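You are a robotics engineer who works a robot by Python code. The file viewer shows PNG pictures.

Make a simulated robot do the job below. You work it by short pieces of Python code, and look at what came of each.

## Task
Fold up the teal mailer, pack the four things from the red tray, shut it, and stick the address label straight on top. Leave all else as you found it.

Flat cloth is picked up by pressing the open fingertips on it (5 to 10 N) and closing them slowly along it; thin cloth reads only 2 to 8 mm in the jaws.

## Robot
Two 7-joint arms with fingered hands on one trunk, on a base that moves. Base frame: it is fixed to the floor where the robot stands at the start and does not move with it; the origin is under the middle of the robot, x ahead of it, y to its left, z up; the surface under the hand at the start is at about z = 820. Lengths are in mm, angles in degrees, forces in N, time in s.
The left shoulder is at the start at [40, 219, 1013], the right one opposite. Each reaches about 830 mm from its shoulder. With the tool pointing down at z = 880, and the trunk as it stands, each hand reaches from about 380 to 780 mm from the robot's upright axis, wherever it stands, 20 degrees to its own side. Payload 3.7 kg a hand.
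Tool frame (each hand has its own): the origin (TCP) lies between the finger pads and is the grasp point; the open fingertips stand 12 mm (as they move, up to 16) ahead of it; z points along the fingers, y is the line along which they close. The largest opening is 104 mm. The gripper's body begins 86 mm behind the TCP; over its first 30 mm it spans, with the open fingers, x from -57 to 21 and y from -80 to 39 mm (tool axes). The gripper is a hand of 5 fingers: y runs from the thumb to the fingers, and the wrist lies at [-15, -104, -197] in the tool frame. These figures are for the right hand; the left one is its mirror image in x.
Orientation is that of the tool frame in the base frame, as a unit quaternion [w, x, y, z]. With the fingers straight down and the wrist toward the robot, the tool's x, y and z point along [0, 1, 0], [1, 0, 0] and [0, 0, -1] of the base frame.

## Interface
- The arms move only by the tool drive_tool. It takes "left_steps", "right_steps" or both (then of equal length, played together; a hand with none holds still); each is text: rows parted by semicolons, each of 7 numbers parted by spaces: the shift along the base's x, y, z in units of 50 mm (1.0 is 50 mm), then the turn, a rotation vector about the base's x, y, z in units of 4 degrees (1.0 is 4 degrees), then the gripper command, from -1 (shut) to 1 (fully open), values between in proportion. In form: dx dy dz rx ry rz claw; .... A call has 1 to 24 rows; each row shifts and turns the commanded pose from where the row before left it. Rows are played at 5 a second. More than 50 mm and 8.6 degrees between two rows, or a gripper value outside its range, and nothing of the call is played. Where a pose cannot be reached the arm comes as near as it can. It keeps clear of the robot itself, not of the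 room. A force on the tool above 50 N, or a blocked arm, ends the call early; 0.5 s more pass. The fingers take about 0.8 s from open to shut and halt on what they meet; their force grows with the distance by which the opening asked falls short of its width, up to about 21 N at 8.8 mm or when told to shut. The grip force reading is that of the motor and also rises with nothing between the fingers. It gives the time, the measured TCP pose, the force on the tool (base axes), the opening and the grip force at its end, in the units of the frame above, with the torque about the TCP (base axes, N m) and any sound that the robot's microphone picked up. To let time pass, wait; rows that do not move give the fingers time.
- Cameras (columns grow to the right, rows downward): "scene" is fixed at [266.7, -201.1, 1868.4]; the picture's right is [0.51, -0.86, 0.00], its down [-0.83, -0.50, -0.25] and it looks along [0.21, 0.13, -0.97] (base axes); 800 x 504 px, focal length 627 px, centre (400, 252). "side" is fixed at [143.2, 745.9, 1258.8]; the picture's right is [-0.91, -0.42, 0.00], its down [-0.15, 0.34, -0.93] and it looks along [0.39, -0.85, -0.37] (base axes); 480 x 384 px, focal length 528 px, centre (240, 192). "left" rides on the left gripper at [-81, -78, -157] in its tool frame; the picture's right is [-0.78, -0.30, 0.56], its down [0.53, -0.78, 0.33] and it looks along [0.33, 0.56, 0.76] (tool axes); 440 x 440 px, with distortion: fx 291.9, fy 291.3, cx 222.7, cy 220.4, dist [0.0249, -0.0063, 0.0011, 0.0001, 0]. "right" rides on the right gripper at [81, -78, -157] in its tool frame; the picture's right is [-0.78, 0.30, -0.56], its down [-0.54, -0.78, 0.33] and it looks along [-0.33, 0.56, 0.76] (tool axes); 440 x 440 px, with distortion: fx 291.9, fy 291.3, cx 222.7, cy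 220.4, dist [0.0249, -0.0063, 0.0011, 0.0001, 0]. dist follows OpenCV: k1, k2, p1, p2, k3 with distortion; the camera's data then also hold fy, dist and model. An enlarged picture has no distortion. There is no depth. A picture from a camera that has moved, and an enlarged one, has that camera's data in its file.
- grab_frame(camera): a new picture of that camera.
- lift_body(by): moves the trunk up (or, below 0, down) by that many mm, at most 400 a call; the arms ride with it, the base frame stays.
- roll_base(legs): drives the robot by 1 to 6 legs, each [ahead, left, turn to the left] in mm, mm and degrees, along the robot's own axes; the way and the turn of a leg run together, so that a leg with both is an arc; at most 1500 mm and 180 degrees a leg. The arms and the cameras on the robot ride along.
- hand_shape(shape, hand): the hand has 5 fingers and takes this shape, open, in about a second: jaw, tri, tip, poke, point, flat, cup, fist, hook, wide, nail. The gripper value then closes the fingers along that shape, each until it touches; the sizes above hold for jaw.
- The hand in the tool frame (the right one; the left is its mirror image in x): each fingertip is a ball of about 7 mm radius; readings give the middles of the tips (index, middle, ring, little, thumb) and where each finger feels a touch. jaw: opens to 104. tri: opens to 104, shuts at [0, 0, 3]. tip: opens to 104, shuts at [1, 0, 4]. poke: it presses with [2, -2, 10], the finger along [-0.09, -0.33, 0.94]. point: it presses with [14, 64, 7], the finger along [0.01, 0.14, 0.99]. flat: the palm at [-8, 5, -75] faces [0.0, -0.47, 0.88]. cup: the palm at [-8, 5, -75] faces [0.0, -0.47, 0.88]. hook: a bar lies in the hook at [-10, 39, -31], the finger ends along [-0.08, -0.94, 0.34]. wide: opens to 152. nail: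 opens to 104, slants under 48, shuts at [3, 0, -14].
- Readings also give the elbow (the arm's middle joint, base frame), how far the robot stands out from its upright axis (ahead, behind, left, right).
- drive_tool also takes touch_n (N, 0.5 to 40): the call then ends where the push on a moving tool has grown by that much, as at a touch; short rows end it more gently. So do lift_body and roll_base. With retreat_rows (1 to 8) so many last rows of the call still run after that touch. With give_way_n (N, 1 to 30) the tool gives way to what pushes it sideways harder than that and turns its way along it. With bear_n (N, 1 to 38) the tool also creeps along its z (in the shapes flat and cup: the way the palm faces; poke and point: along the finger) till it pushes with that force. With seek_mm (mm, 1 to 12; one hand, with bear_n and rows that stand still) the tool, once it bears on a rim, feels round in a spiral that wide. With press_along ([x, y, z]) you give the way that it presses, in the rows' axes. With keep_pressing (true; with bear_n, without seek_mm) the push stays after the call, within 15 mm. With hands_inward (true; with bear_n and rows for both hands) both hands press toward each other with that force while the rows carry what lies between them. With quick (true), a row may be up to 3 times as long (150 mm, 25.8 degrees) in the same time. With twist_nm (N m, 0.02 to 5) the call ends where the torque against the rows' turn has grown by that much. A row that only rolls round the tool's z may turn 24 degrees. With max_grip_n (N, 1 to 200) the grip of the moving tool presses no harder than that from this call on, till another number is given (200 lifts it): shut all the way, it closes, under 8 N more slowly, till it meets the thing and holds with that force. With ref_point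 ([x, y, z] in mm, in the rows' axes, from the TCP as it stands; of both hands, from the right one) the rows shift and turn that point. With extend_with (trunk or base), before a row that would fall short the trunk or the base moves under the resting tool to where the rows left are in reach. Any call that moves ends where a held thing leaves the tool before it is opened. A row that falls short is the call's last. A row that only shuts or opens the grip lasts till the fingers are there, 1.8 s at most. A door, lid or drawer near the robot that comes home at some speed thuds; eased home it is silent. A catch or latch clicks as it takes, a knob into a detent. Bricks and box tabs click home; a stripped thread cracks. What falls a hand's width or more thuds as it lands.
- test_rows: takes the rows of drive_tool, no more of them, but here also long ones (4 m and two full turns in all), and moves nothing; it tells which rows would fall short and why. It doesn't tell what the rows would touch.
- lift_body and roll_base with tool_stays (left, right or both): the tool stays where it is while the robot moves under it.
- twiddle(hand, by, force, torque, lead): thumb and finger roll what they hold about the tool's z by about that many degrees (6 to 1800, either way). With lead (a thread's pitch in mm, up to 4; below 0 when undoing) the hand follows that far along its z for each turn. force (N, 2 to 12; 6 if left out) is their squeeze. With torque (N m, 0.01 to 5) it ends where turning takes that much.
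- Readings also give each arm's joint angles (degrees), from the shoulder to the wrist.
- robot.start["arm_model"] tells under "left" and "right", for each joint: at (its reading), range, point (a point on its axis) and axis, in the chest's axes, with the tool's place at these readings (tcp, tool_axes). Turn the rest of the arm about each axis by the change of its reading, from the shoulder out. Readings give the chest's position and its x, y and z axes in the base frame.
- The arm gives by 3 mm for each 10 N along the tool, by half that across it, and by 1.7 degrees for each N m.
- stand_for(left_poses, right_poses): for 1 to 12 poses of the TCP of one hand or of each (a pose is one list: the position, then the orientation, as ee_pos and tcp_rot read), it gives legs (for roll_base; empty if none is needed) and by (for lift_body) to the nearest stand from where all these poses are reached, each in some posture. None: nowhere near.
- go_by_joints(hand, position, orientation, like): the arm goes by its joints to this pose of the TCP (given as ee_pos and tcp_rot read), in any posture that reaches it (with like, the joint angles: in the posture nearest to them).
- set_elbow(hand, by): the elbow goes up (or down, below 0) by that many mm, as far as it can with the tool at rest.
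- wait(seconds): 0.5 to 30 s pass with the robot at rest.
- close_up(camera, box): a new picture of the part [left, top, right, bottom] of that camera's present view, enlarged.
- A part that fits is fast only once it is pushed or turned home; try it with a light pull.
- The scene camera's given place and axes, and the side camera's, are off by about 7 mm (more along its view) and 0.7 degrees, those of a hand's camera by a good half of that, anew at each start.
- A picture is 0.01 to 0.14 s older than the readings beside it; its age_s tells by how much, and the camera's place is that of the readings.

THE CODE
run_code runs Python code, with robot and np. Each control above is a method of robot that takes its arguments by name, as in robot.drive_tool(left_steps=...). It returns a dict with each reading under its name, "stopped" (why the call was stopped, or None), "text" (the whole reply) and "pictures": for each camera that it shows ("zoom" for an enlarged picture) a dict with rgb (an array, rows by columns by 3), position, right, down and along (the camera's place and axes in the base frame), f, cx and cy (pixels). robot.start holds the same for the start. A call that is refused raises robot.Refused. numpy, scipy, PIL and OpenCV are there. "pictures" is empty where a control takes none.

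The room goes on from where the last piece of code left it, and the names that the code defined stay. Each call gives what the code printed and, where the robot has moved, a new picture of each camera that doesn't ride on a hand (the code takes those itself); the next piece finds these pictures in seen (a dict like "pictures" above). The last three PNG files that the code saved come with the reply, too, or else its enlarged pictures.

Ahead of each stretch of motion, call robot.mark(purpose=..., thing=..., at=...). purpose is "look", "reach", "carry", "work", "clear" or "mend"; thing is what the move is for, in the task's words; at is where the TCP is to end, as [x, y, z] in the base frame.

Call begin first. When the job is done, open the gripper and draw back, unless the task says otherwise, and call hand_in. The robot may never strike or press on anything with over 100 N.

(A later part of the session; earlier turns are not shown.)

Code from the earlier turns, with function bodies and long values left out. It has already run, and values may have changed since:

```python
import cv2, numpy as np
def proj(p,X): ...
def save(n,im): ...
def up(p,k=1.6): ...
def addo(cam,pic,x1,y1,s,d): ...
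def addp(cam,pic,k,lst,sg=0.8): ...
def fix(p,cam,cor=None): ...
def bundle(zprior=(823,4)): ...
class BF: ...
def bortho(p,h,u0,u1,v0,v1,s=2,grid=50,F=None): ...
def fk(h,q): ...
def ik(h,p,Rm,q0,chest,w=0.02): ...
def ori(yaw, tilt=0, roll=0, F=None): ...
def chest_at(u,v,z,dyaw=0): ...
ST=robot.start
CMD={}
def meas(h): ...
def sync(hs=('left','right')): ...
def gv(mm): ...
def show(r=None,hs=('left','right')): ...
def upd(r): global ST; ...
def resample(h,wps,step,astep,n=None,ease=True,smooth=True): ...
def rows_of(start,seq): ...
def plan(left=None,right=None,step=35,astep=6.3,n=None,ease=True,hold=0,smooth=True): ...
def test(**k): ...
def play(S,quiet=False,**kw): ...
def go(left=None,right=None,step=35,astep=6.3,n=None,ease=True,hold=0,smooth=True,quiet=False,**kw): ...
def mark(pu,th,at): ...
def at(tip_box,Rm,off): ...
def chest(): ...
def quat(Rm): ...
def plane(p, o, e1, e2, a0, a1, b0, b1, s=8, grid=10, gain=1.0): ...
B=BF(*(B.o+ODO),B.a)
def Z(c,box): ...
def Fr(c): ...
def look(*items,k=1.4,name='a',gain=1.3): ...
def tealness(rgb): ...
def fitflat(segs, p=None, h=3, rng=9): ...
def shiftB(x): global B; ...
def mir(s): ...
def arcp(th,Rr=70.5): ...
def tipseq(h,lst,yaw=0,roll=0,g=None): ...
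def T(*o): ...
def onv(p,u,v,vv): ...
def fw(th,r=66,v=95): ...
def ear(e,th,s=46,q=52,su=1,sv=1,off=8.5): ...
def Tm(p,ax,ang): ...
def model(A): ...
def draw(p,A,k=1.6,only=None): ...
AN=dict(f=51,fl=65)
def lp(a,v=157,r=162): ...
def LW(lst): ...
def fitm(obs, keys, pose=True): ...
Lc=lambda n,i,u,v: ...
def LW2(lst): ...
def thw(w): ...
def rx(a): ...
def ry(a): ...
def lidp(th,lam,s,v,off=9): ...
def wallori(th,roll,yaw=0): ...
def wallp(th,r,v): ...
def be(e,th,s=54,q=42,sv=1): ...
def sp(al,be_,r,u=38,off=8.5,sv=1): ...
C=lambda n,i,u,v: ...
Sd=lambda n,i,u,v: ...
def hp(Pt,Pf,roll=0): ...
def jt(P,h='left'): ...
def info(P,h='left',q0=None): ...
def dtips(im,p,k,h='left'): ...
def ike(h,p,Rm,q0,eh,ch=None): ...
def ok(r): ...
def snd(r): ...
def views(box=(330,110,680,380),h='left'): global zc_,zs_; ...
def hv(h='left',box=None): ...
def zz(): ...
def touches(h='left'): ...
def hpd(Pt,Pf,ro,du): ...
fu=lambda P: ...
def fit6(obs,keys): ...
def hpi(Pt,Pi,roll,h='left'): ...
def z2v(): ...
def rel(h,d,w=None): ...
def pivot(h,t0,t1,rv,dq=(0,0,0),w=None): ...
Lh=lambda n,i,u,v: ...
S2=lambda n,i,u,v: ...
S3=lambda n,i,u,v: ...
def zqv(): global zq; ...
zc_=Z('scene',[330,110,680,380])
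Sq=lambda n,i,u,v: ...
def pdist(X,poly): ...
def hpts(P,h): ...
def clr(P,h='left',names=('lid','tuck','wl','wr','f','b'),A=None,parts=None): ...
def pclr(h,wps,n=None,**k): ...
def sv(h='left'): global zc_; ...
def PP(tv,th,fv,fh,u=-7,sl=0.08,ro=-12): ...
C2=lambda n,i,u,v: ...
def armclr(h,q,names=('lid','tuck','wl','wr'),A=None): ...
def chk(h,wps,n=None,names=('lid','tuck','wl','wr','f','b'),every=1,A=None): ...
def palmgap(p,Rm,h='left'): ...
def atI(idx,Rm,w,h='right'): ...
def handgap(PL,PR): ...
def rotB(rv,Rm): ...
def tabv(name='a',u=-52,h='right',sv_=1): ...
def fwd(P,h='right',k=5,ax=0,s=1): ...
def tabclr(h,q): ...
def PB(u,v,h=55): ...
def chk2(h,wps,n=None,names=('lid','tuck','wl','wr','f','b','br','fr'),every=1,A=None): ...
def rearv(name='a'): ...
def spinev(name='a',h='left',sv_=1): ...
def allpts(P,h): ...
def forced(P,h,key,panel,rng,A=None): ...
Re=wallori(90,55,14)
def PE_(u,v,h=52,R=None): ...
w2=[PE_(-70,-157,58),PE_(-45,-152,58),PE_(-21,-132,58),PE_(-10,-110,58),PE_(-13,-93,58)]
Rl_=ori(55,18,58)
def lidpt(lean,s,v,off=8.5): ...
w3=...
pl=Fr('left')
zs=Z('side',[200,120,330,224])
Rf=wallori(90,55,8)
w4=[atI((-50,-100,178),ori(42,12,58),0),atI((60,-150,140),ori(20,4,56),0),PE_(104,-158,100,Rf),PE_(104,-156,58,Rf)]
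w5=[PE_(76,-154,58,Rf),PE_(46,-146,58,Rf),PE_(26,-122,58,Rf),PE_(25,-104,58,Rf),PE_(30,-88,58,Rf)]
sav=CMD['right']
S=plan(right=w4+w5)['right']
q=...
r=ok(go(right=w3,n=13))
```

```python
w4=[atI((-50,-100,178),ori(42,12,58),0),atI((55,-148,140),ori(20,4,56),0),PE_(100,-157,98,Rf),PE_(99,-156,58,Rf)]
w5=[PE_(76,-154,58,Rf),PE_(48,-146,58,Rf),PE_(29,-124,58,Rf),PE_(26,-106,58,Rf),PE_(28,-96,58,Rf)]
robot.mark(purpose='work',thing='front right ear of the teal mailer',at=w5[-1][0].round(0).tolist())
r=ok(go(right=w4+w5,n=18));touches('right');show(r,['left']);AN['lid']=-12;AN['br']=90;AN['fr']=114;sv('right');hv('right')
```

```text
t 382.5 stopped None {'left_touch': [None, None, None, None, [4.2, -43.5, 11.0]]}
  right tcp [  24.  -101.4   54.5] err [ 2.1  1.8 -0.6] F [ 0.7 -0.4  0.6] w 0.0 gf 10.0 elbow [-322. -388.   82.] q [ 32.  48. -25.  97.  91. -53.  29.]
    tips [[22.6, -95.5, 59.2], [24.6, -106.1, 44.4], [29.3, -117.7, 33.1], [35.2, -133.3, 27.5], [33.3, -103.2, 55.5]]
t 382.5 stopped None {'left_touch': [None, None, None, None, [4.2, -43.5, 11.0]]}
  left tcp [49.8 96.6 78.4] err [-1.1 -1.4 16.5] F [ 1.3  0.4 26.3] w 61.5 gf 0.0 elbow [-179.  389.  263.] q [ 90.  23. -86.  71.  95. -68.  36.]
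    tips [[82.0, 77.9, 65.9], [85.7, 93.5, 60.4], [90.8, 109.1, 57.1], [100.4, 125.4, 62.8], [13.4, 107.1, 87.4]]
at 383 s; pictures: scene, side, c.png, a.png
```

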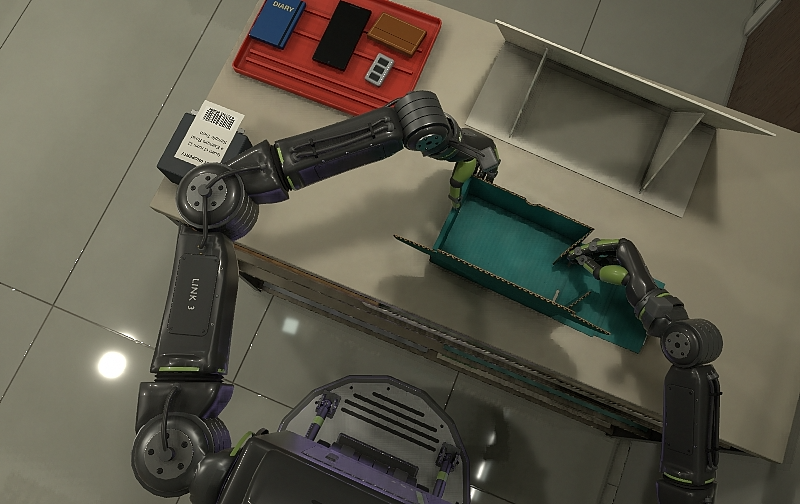

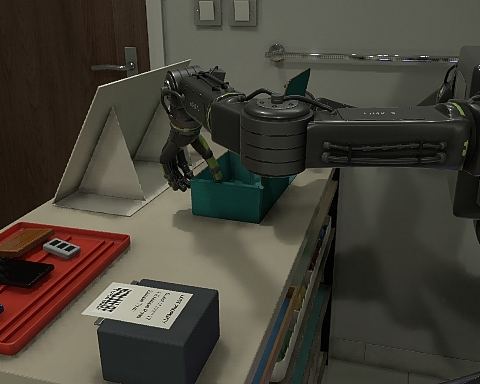

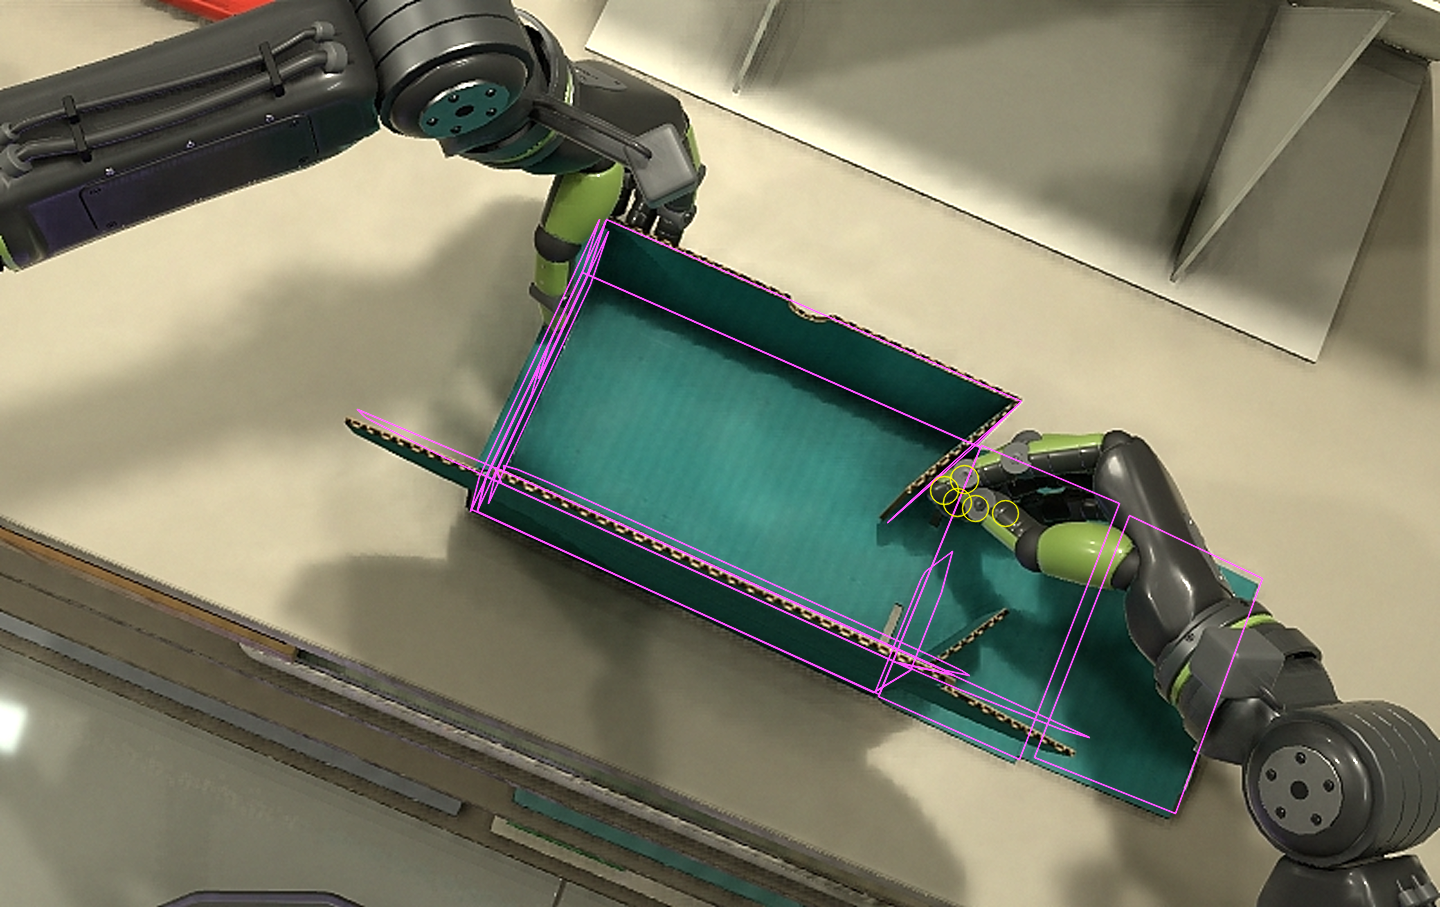

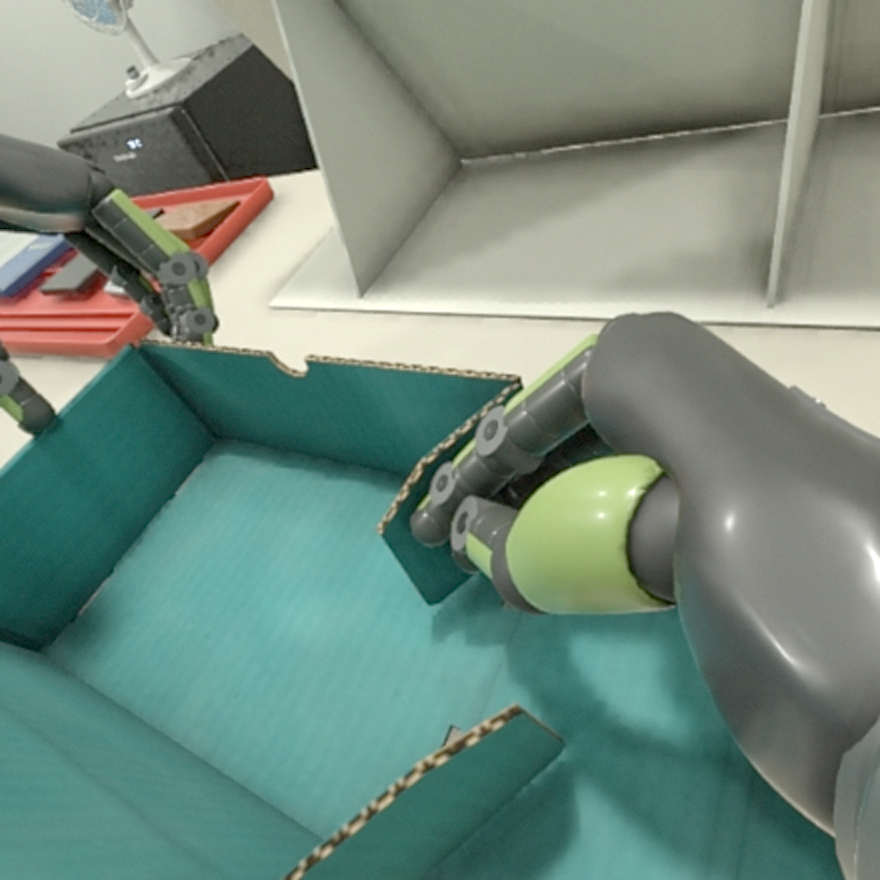

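```python
def earfit(pic,k,u,v,name,idx=3):
    best=min(range(0,140),key=lambda e:np.linalg.norm(proj(pic,B.w(model(dict(AN,**{name:e}))[name][idx]))[0]-np.array([u,v])/k));return best
print('br',earfit(zc_,1.8,1007,610,'br'),'fr',earfit(zc_,1.8,884,512,'fr'))
AN['br']=62;AN['lid']=-14
w6=[PE_(28,-135,58,Rf),PE_(8,-166,58,wallori(90,55,10)),PE_(-28,-163,57,Re)]
chk2('right',w6,names=('br','wr','ir','or'))
robot.mark(purpose='mend',thing='back right ear of the teal mailer',at=w6[-1][0].round(0).tolist())
r=ok(go(right=w6,n=6));touches('right');AN['fr']=90;sv('right');hv('right')
```

```text
br 56 fr 117
0 [  23. -128.   55.] [(15, 'fing', 'or'), (19, 'thumb', 'br')] ((101, 'wr'), [-330, -436, 87]) (84, [-55, -360, 156]) [31, 50, -22, 95, 94, -54, 25] e0
1 [  16. -160.   55.] [(13, 'fing', 'ir'), (14, 'fing', 'or')] ((133, 'wr'), [-343, -446, 93]) (88, [-61, -394, 156]) [28, 52, -19, 93, 100, -57, 19] e0
2 [  -7. -173.   55.] [(13, 'fing', 'ir'), (17, 'fing', 'br')] ((147, 'wr'), [-360, -455, 97]) (92, [-76, -409, 156]) [24, 55, -15, 94, 104, -59, 16] e0
3 [ -33. -171.   54.] [(12, 'fing', 'ir'), (17, 'fing', 'br')] ((147, 'wr'), [-377, -463, 99]) (96, [-94, -409, 155]) [19, 57, -13, 98, 107, -59, 14] e0
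t 384.1 stopped None {'left_touch': [None, None, None, None, [3.7, -42.3, 11.2]]}
  right tcp [ -32.6 -170.1   54.1] err [0.7 0.7 0. ] F [-0.  -0.1 -0.2] w 0.0 gf 9.6 elbow [-376. -427.   97.] q [ 19.  57. -13.  99. 107. -59.  14.]
    tips [[-34.5, -164.3, 58.8], [-31.5, -174.8, 44.0], [-25.7, -185.8, 32.7], [-18.4, -200.9, 27.1], [-23.2, -171.0, 55.1]]
at 384 s; pictures: scene, side, c.png, a.png
```

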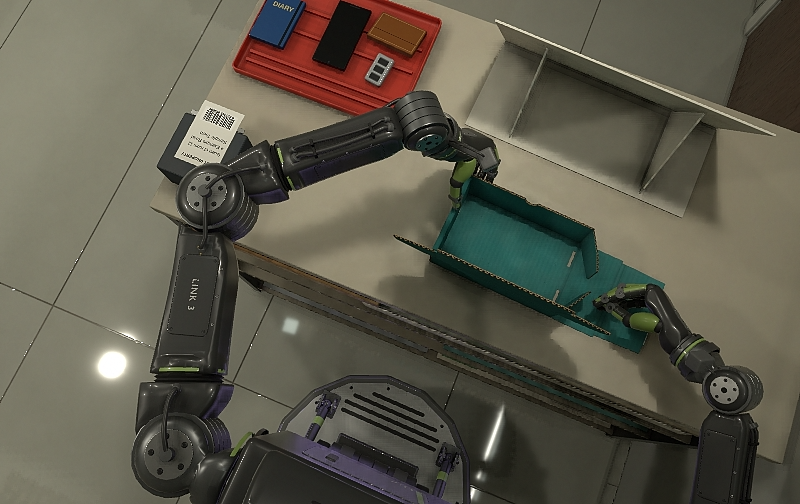

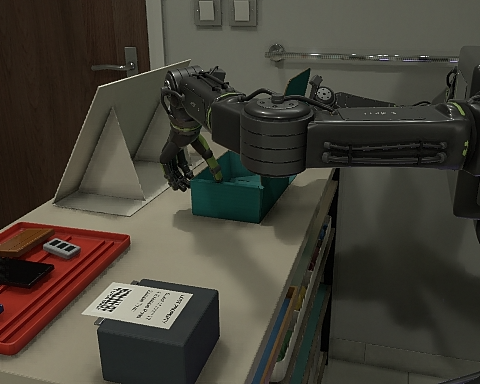

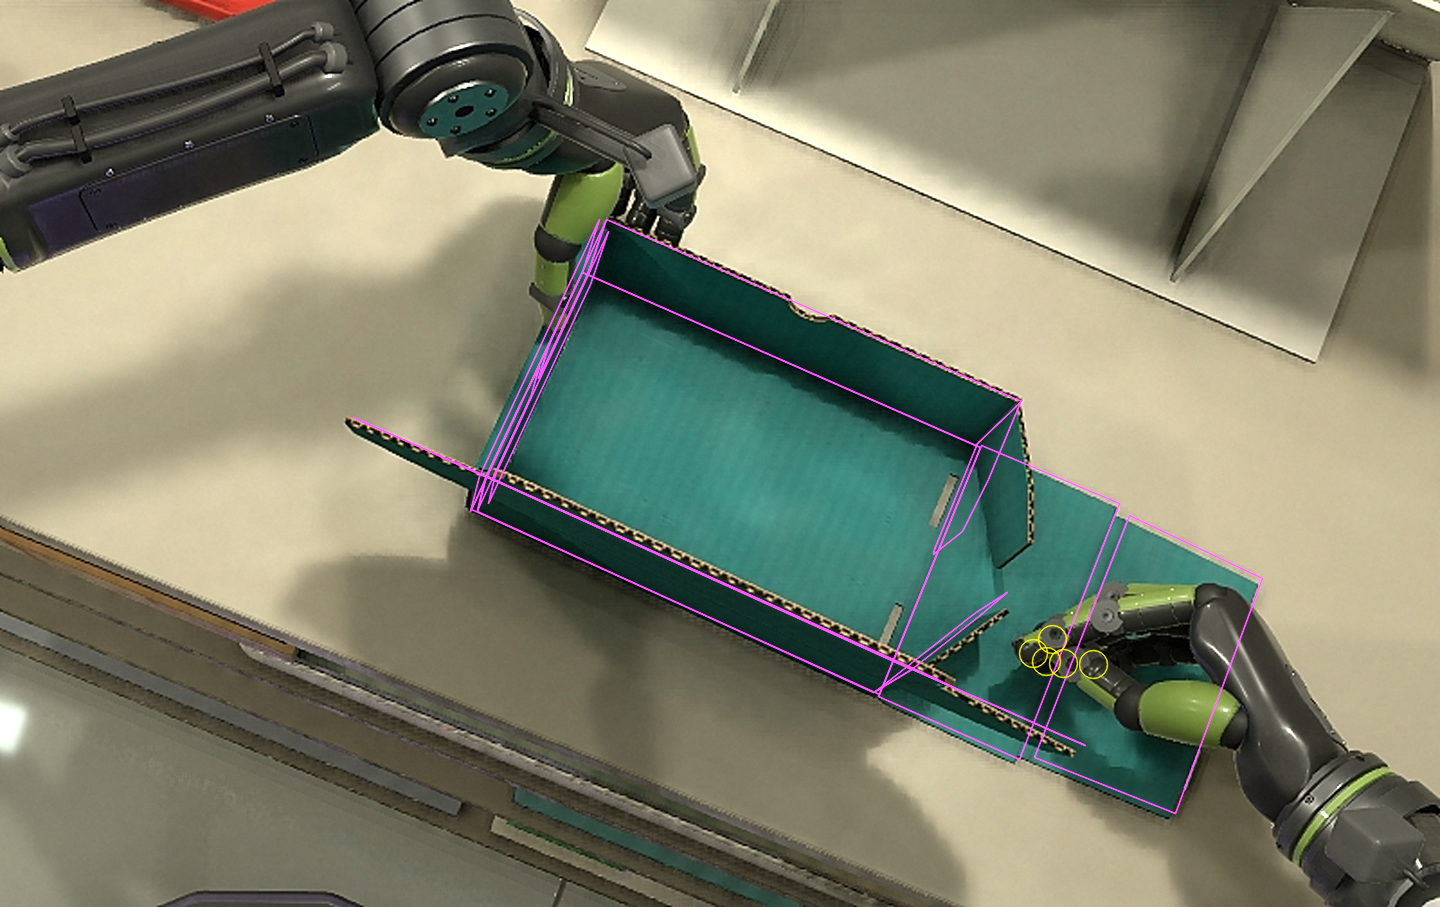

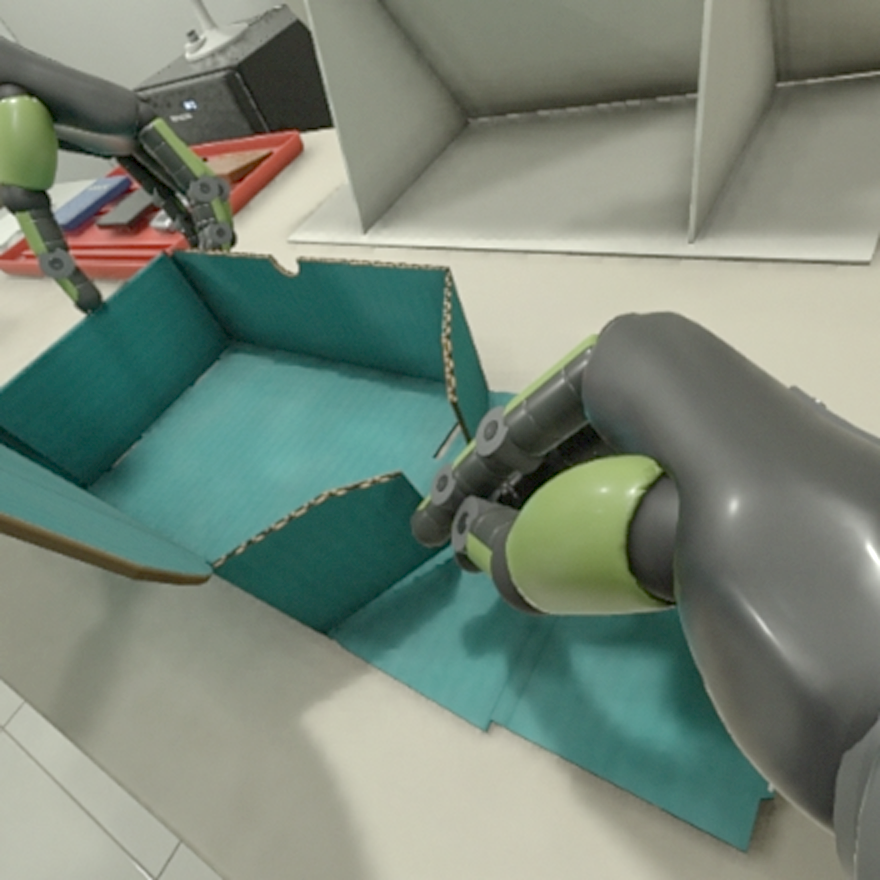

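```python
print('fr rest',earfit(zc_,1.8,1031,543,'fr'),'br rest',earfit(zc_,1.8,1007,611,'br'))
AN['fr']=62;AN['br']=58;AN['b']=88
Rj=ori(-4,0,45)
def PJ(v,w=54,h=48): return (B.w([0,v,h]),Rj,w)
for v in(-160,-150,-130,-110,-95,-88,-82,-78,-74):
    P=PJ(v);q,e_,pts=ik('right',P[0],P[1],np.array(ST['right_joint angles']),chest())
    print(v,forced(P,'right','br','br',range(0,170,1)),forced(P,'right','fr','fr',range(0,170,1)),clr(P,'right',names=('wr','lid','f','b','or'))[:3],armclr('right',q),q.round(0).astype(int).tolist())
print(jt(PJ(-78),'right').round(0).tolist())
```

```text
fr rest 61 br rest 56
-160 49 49 [(14, 'fing', 'or'), (20, 'fing', 'table'), (30, 'cam', 'wr')] ((89, 'wr'), [-372, -455, 89]) [20, 54, -14, 110, 72, -55, 46]
-150 57 57 [(13, 'fing', 'or'), (20, 'fing', 'table'), (24, 'cam', 'wr')] ((79, 'wr'), [-368, -449, 82]) [20, 53, -14, 111, 70, -56, 48]
-130 81 81 [(14, 'fing', 'or'), (15, 'cam', 'wr'), (20, 'fing', 'table')] ((59, 'wr'), [-359, -436, 70]) [22, 49, -15, 113, 65, -58, 50]
-110 109 110 [(11, 'cam', 'wr'), (11, 'wrist', 'wr'), (15, 'fing', 'or')] ((39, 'wr'), [-350, -423, 59]) [23, 46, -16, 114, 61, -61, 53]
-95 128 128 [(-3, 'wrist', 'wr'), (9, 'cam', 'wr'), (16, 'fing', 'f')] ((25, 'wr'), [-343, -412, 52]) [24, 43, -17, 115, 58, -62, 54]
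-88 134 135 [(-10, 'wrist', 'wr'), (8, 'cam', 'wr'), (14, 'strut', 'wr')] ((18, 'wr'), [-340, -407, 48]) [24, 42, -17, 115, 57, -63, 55]
-82 139 140 [(-15, 'wrist', 'wr'), (8, 'cam', 'wr'), (12, 'strut', 'wr')] ((12, 'wr'), [-337, -403, 45]) [24, 41, -18, 115, 55, -64, 56]
-78 142 143 [(-19, 'wrist', 'wr'), (7, 'cam', 'wr'), (11, 'strut', 'wr')] ((8, 'wr'), [-335, -400, 44]) [24, 40, -18, 115, 55, -64, 56]
-74 144 146 [(-22, 'wrist', 'wr'), (7, 'cam', 'wr'), (10, 'strut', 'wr')] ((4, 'wr'), [-333, -397, 42]) [25, 40, -18, 115, 54, -64, 56]
[[34.0, -74.0, 50.0], [34.0, -85.0, 37.0], [34.0, -100.0, 29.0], [31.0, -121.0, 28.0], [-34.0, -74.0, 46.0], [-114.0, -220.0, 177.0], [-82.0, -126.0, 216.0]]
at 384 s; pictures: none, as the robot has not moved
```

```python
for yw,ro,u0,h0 in[(4,58,-4,53),(8,58,-6,53)]:
  Rj=ori(yw,0,ro)
  def PJ(v,w=54): return (B.w([u0,v,h0]),Rj,w)
  for v in(-160,-150,-95,-88,-82,-76,-72):
    P=PJ(v);q,e_,pts=ik('right',P[0],P[1],np.array(ST['right_joint angles']),chest())
    print(v,forced(P,'right','br','br',range(0,170,1)),forced(P,'right','fr','fr',range(0,170,1)),clr(P,'right',names=('wr','lid','f','b','or'))[:3],armclr('right',q),q.round(0).astype(int).tolist())
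  print(jt(PJ(-78),'right').round(0).tolist())
```

```text
-160 43 55 [(10, 'fing', 'or'), (16, 'fing', 'table'), (39, 'thumb', 'or')] ((128, 'wr'), [-376, -458, 91]) [19, 55, -14, 100, 99, -50, 25]
-150 51 64 [(10, 'fing', 'or'), (16, 'fing', 'table'), (39, 'thumb', 'or')] ((118, 'wr'), [-374, -455, 89]) [20, 55, -15, 101, 97, -49, 27]
-95 126 128 [(13, 'fing', 'or'), (16, 'cam', 'wr'), (16, 'fing', 'f')] ((63, 'wr'), [-355, -432, 67]) [22, 48, -19, 106, 84, -49, 38]
-88 134 134 [(13, 'cam', 'wr'), (13, 'fing', 'or'), (15, 'fing', 'f')] ((56, 'wr'), [-353, -428, 64]) [23, 47, -19, 107, 83, -49, 39]
-82 139 138 [(11, 'cam', 'wr'), (13, 'fing', 'or'), (14, 'fing', 'f')] ((50, 'wr'), [-350, -425, 61]) [23, 46, -19, 107, 81, -49, 40]
-76 144 143 [(10, 'cam', 'wr'), (13, 'wrist', 'wr'), (14, 'fing', 'f')] ((44, 'wr'), [-348, -421, 58]) [23, 45, -20, 107, 80, -50, 41]
-72 147 146 [(10, 'cam', 'wr'), (10, 'wrist', 'wr'), (13, 'fing', 'f')] ((40, 'wr'), [-347, -418, 56]) [23, 45, -20, 108, 79, -50, 42]
[[29.0, -69.0, 56.0], [30.0, -78.0, 42.0], [32.0, -90.0, 30.0], [32.0, -111.0, 24.0], [-38.0, -78.0, 52.0], [-96.0, -260.0, 145.0], [-76.0, -173.0, 205.0]]
-160 40 58 [(9, 'fing', 'or'), (16, 'fing', 'table'), (39, 'thumb', 'or')] ((134, 'wr'), [-368, -454, 90]) [21, 54, -15, 97, 103, -54, 20]
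-150 47 68 [(10, 'fing', 'or'), (16, 'fing', 'table'), (39, 'thumb', 'or')] ((124, 'wr'), [-365, -452, 88]) [22, 54, -16, 98, 101, -53, 21]
-95 125 128 [(13, 'fing', 'or'), (16, 'fing', 'f'), (16, 'fing', 'table')] ((69, 'wr'), [-348, -433, 72]) [25, 49, -21, 103, 90, -51, 32]
-88 134 134 [(13, 'fing', 'or'), (15, 'fing', 'f'), (16, 'fing', 'table')] ((62, 'wr'), [-346, -430, 69]) [25, 48, -21, 104, 89, -51, 33]
-82 139 139 [(14, 'fing', 'f'), (14, 'fing', 'or'), (16, 'cam', 'wr')] ((56, 'wr'), [-343, -427, 67]) [25, 47, -21, 104, 88, -51, 34]
-76 144 144 [(13, 'fing', 'f'), (15, 'cam', 'wr'), (15, 'fing', 'or')] ((50, 'wr'), [-341, -424, 65]) [25, 46, -22, 104, 86, -51, 35]
-72 147 147 [(12, 'fing', 'f'), (14, 'cam', 'wr'), (16, 'fing', 'table')] ((46, 'wr'), [-340, -422, 63]) [26, 46, -22, 105, 85, -51, 36]
[[27.0, -67.0, 56.0], [28.0, -76.0, 42.0], [31.0, -88.0, 30.0], [33.0, -108.0, 24.0], [-40.0, -81.0, 52.0], [-85.0, -266.0, 145.0], [-71.0, -178.0, 205.0]]
at 384 s; pictures: none, as the robot has not moved
```

```python
h0=54
robot.mark(purpose='work',thing='right ears of the teal mailer',at=PJ(-76)[0].round(0).tolist())
r=ok(go(right=[PJ(-168),PJ(-140),PJ(-89)],n=9,hold=2));touches('right');AN['br']=AN['fr']=133;sv('right')
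```

```text
t 386.6 stopped None {'left_mean force': [6.9, 2.68, 21.79], 'left_touch': [[-8.2, 30.1, 6.5], None, None, None, [0.1, -46.9, 10.1]], 'right_mean force': [0.2, -1.25, 0.14], 'right_touch': [[10.5, 41.9, 5.0], None, None, None, [4.1, -39.0, 12.4]]}
  right tcp [ -4.5 -88.6  52.7] err [ 1.5  0.4 -1.3] F [-0.2 -1.5 -0.2] w 54.4 gf 0.2 elbow [-343. -399.   79.] q [ 26.  50. -23. 104.  91. -48.  32.]
    tips [[28.7, -77.3, 55.6], [29.4, -86.0, 40.9], [31.6, -97.6, 28.5], [36.3, -115.2, 24.1], [-39.7, -91.5, 50.7]]
touch 0 [ 35.5 -72.9  59.1]
touch 4 [-44.9 -81.5  49.5]
at 387 s; pictures: scene, side, c.png
```

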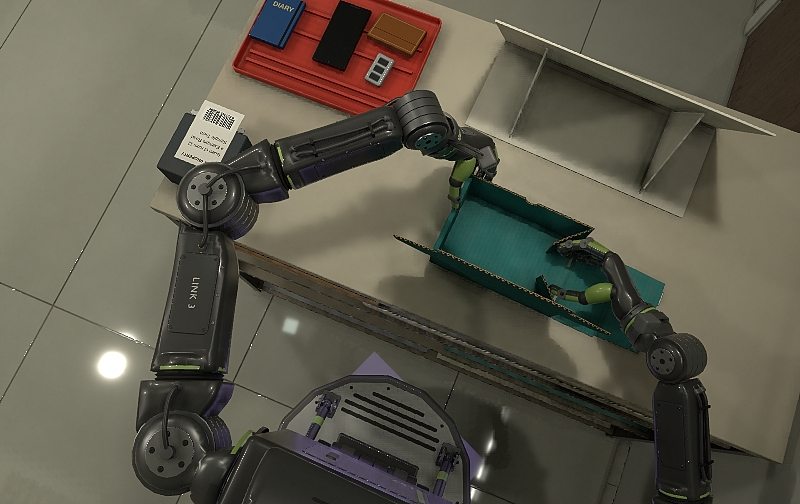

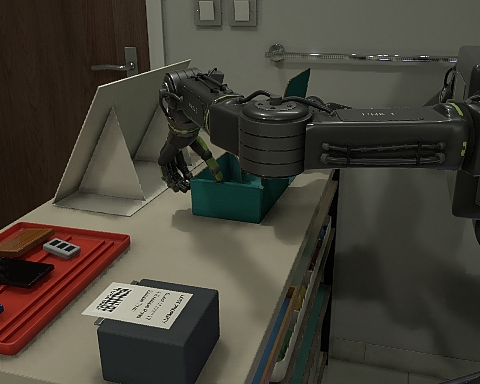

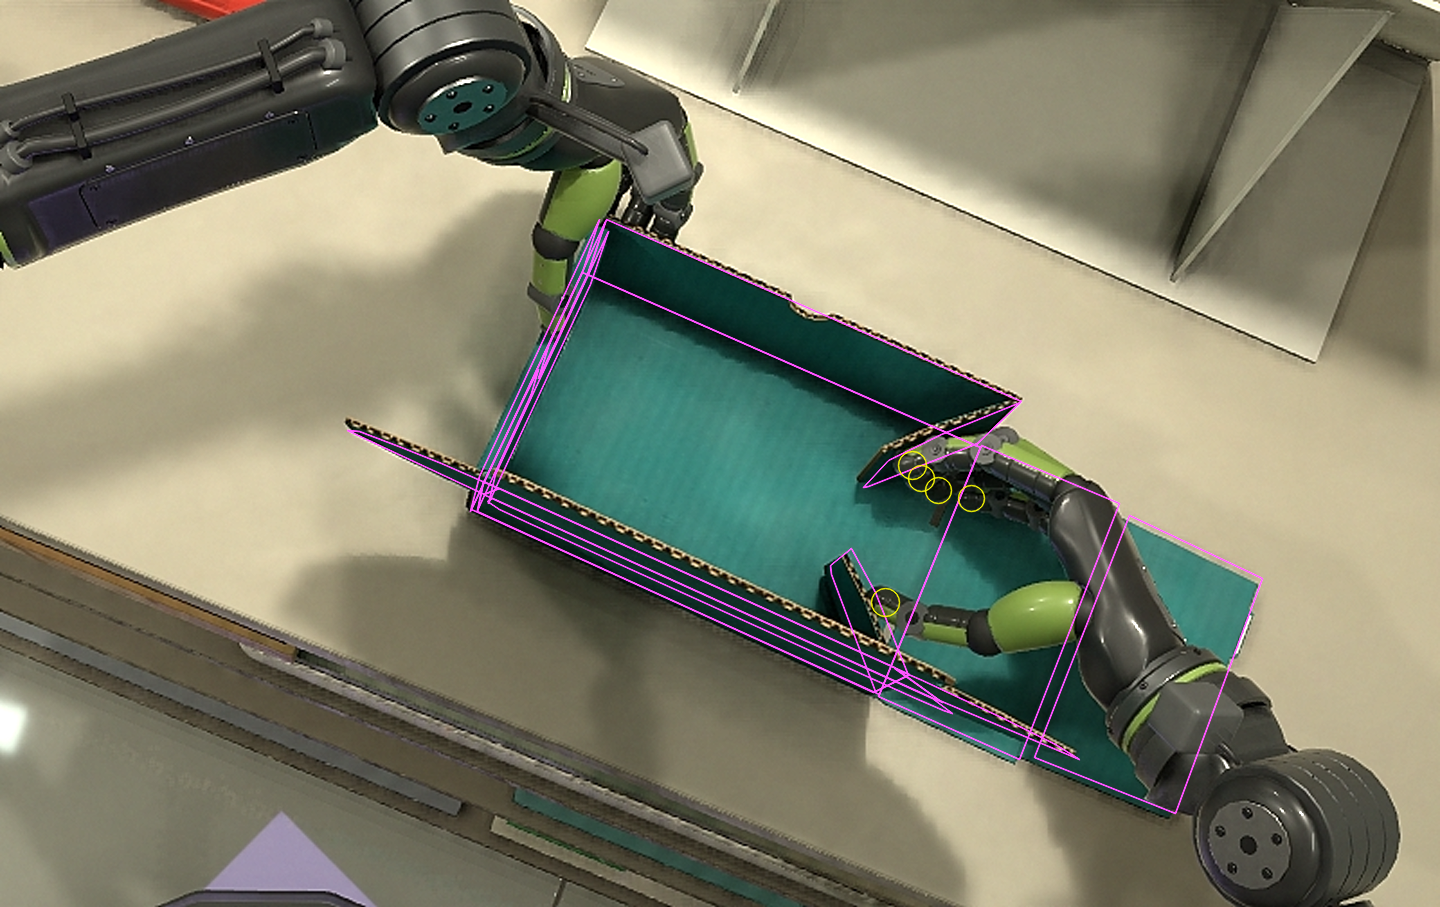

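```python
show(ST,['left']);touches('left')
r=ok(go(right=[PJ(-77)],n=3,hold=3));touches('right');sv('right');zc1=zc_
save('a',np.clip(up(zc1,1.8)*1.5,0,255))
r=ok(go(right=[PJ(-150)],n=4));touches('right');AN['br']=AN['fr']=90;sv('right');show(r,['left']);touches('left')
```

```text
t 386.6 stopped None {'left_mean force': [6.9, 2.68, 21.79], 'left_touch': [[-8.2, 30.1, 6.5], None, None, None, [0.1, -46.9, 10.1]], 'right_mean force': [0.2, -1.25, 0.14], 'right_touch': [[10.5, 41.9, 5.0], None, None, None, [4.1, -39.0, 12.4]]}
  left tcp [52.9 97.7 74.3] err [ 2.1 -0.3 12.4] F [ 6.4  2.6 20.9] w 60.5 gf 0.6 elbow [-179.  392.  259.] q [ 90.  23. -86.  71.  94. -67.  35.]
    tips [[81.5, 80.1, 62.2], [85.3, 96.1, 57.1], [86.8, 112.6, 56.7], [96.2, 128.6, 60.3], [12.5, 108.3, 85.0]]
touch 0 [75.8 79.  62.5]
touch 4 [  6.9 110.4  78.9]
t 388.7 stopped None {'left_mean force': [6.24, 2.96, 21.7], 'left_touch': [[-7.6, 30.3, 5.1], None, None, None, [0.0, -46.5, 9.5]], 'right_mean force': [0.05, -0.88, -0.34], 'right_touch': [None, [-10.3, 53.6, -4.9], None, None, [3.6, -39.0, 11.6]]}
  right tcp [ -6.4 -76.1  52. ] err [-0.4  0.9 -2. ] F [-0.3 -1.2  0.1] w 54.0 gf 0.1 elbow [-339. -398.   80.] q [ 27.  49. -25. 105.  89. -48.  35.]
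    tips [[26.9, -64.9, 54.8], [27.5, -73.6, 40.1], [29.7, -85.3, 27.7], [34.3, -102.9, 23.3], [-41.5, -79.1, 50.1]]
touch 1 [ 48.  -78.1  45.9]
touch 4 [-46.7 -70.   48.9]
t 390.0 stopped None {'left_touch': [[-8.4, 30.3, 5.8], None, None, None, [0.2, -46.8, 9.8]]}
  right tcp [  -5.2 -148.5   54. ] err [0.8 1.5 0. ] F [-0.3 -0.2 -0.6] w 53.3 gf 0.1 elbow [-363. -415.   90.] q [ 22.  55. -16.  99. 102. -52.  21.]
    tips [[27.7, -136.6, 56.9], [28.8, -145.9, 42.2], [31.0, -157.5, 29.8], [35.6, -175.1, 25.4], [-40.3, -151.4, 52.0]]
t 390.0 stopped None {'left_touch': [[-8.4, 30.3, 5.8], None, None, None, [0.2, -46.8, 9.8]]}
  left tcp [52.5 98.  74.3] err [ 1.7 -0.  12.4] F [ 6.2  2.1 22.2] w 60.3 gf 0.2 elbow [-179.  392.  259.] q [ 90.  23. -86.  71.  94. -67.  35.]
    tips [[82.0, 79.7, 62.2], [84.9, 96.2, 57.1], [86.4, 112.7, 56.6], [95.9, 128.7, 60.2], [12.6, 108.3, 85.5]]
touch 0 [75.8 79.1 63.1]
touch 4 [  6.7 110.9  79.2]
at 390 s; pictures: scene, side, a.png, c.png
```

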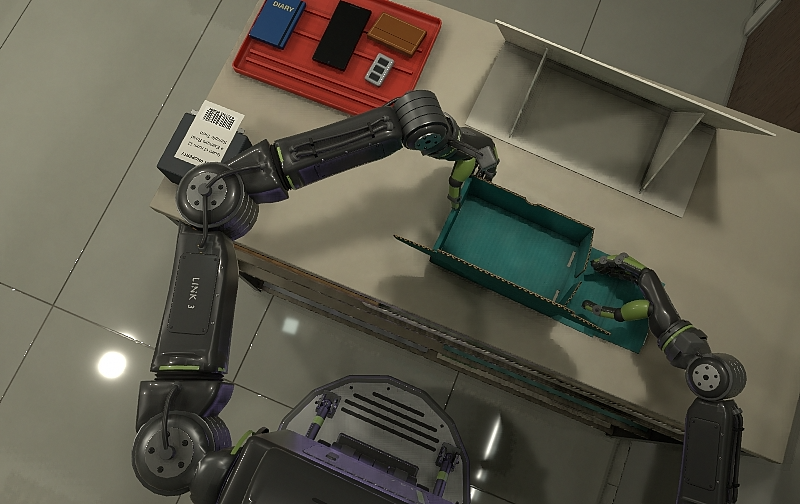

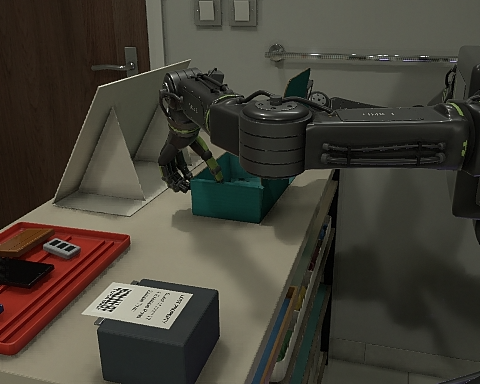

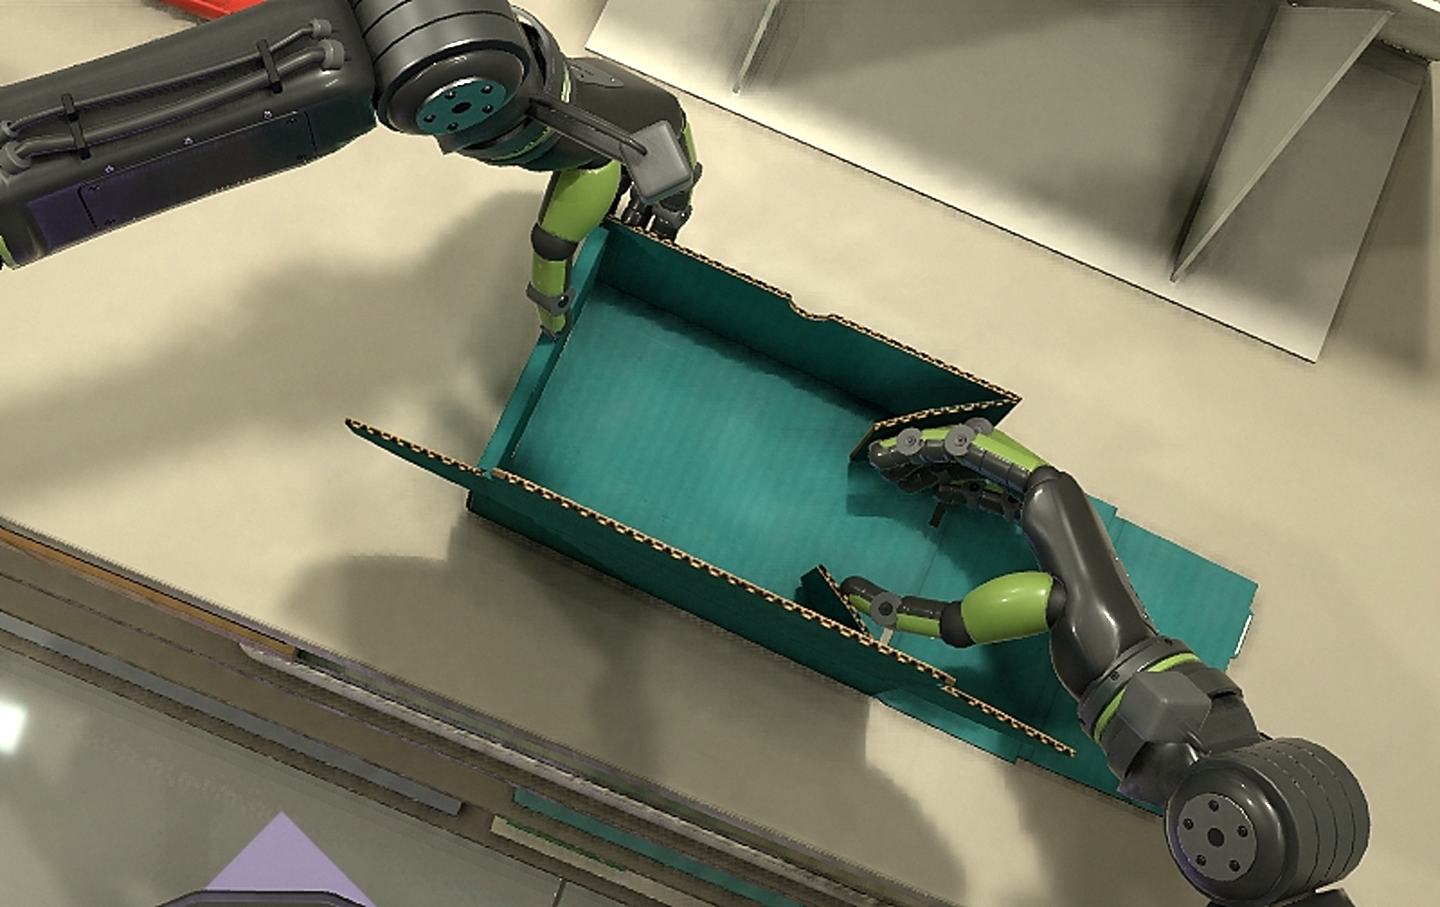

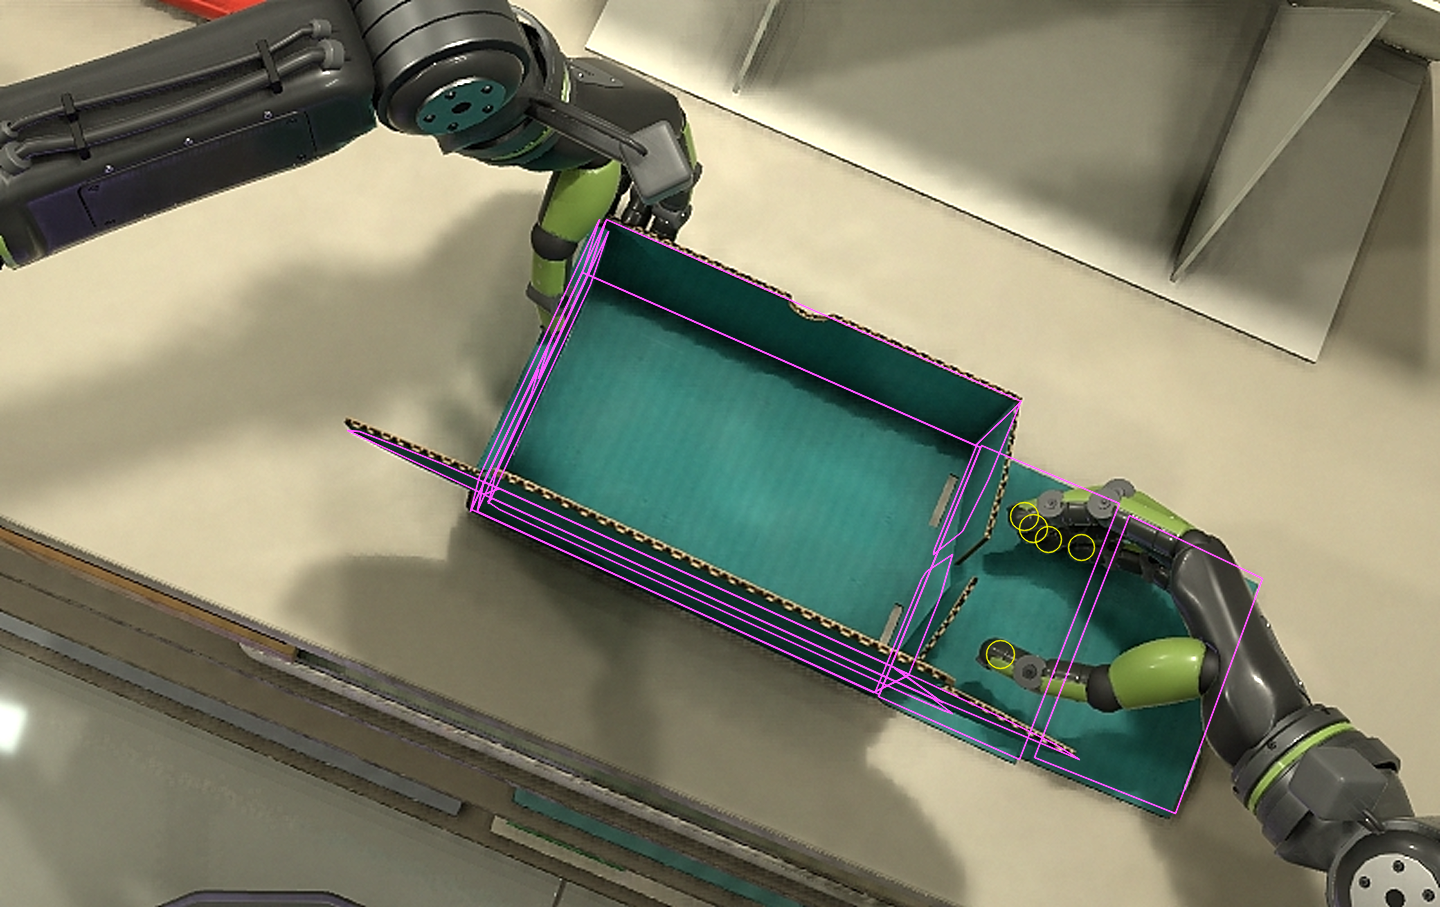

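```python
print('rest fr',earfit(zc_,1.8,989,537,'fr'),'br',earfit(zc_,1.8,975,578,'br'),' max fr',earfit(zc1,1.8,875,428,'fr'),'br',earfit(zc1,1.8,822,566,'br'))
for yw,ro,u0,h0,v,w in[(8,58,-6,54,-76,54),(8,55,-3,54,-72,70),(8,55,-3,54,-72,80),(8,55,-3,54,-72,86),(4,55,-3,54,-70,80),(4,55,-3,54,-70,86),(0,55,-2,54,-70,86),(0,58,-3,54,-70,84)]:
    P=(B.w([u0,v,h0]),ori(yw,0,ro),w);q,e_,pts=ik('right',P[0],P[1],np.array(ST['right_joint angles']),chest())
    print(yw,ro,u0,v,w,forced(P,'right','br','br',range(0,181,1)),forced(P,'right','fr','fr',range(0,181,1)),clr(P,'right',names=('wr','lid','f','b'))[:3])
```

```text
rest fr 78 br 77  max fr 139 br 139
8 58 -6 -76 54 144 144 [(13, 'fing', 'f'), (15, 'cam', 'wr'), (17, 'fing', 'table')]
8 55 -3 -72 70 151 158 [(5, 'fing', 'f'), (14, 'wrist', 'wr'), (18, 'cam', 'wr')]
8 55 -3 -72 80 157 163 [(2, 'fing', 'f'), (14, 'wrist', 'wr'), (15, 'thumb', 'b')]
8 55 -3 -72 86 161 168 [(0, 'fing', 'f'), (12, 'thumb', 'b'), (14, 'wrist', 'wr')]
4 55 -3 -70 80 160 162 [(4, 'wrist', 'wr'), (5, 'fing', 'f'), (12, 'cam', 'wr')]
4 55 -3 -70 86 163 166 [(4, 'fing', 'f'), (4, 'wrist', 'wr'), (12, 'cam', 'wr')]
0 55 -2 -70 86 163 165 [(-4, 'wrist', 'wr'), (6, 'fing', 'f'), (8, 'cam', 'wr')]
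0 58 -3 -70 84 163 162 [(1, 'wrist', 'wr'), (5, 'cam', 'wr'), (7, 'fing', 'f')]
at 390 s; pictures: none, as the robot has not moved
```

```python
def earfit(pic,k,u,v,name,idx=3):
    return min(range(0,181),key=lambda e:np.linalg.norm(proj(pic,B.w(model(dict(AN,**{name:e}))[name][idx]))[0]-np.array([u,v])/k))
Rk=ori(4.5,0,55.5)
Q1=(B.w([-4,-105,54]),ori(6,0,57),56);Q2=(B.w([-3.5,-76,54]),Rk,64);Q3=(B.w([-3.5,-70,54]),Rk,88)
r=ok(go(right=[Q1,Q2,Q3],n=7,hold=3));touches('right');AN['br']=AN['fr']=165;sv('right');zc1=zc_
save('a',np.clip(draw(zc1,AN,1.8)*1.5,0,255))
r=ok(go(right=[(B.w([-4,-95,55]),Rk,70),(B.w([-4,-155,62]),ori(12,4,55),66)],n=5));touches('right');AN['br']=AN['fr']=90;sv('right');show(r,['left']);touches('left')
```

```text
t 392.5 stopped None {'left_mean force': [6.0, 2.91, 21.35], 'left_touch': [[-8.0, 29.7, 6.1], None, None, None, [-0.2, -47.3, 9.9]], 'right_mean force': [-0.43, -0.57, 0.34], 'right_touch': [None, [-11.0, 65.8, -8.6], None, None, [4.1, -43.3, 11.8]]}
  right tcp [ -3.6 -68.8  53.5] err [-0.1  1.2 -0.5] F [ 0.  -1.9  0.3] w 83.9 gf 2.8 elbow [-336. -393.   81.] q [ 27.  50. -26. 109.  79. -46.  45.]
    tips [[40.8, -58.0, 56.0], [43.5, -68.3, 41.4], [48.2, -80.9, 30.7], [49.6, -101.3, 27.5], [-42.4, -67.5, 49.4]]
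touch 1 [ 63.1 -76.9  50. ]
touch 4 [-47.7 -60.2  49.7]
t 394.8 stopped None {'left_touch': [[-7.9, 30.2, 6.0], None, None, None, [-1.7, -47.4, 10.3]]}
  right tcp [  -1.7 -153.9   61.5] err [ 2.3  1.1 -0.5] F [ 0.3  0.1 -0.6] w 64.8 gf 0.0 elbow [-359. -422.  103.] q [ 24.  57. -18.  99. 103. -51.  19.]
    tips [[36.4, -141.6, 65.6], [39.1, -151.3, 52.6], [43.1, -163.1, 40.4], [47.2, -180.9, 35.5], [-41.3, -157.3, 57.7]]
t 394.8 stopped None {'left_touch': [[-7.9, 30.2, 6.0], None, None, None, [-1.7, -47.4, 10.3]]}
  left tcp [52.4 98.1 74.2] err [ 1.6  0.1 12.3] F [ 6.9  2.6 22. ] w 60.8 gf 1.2 elbow [-179.  392.  259.] q [ 90.  23. -86.  71.  94. -67.  35.]
    tips [[81.9, 79.8, 62.1], [84.8, 96.3, 57.0], [86.3, 112.8, 56.5], [95.8, 128.8, 60.1], [12.0, 107.5, 85.9]]
touch 0 [75.6 79.6 62.7]
touch 4 [  5.5 109.4  79.4]
at 395 s; pictures: scene, side, a.png, c.png
```

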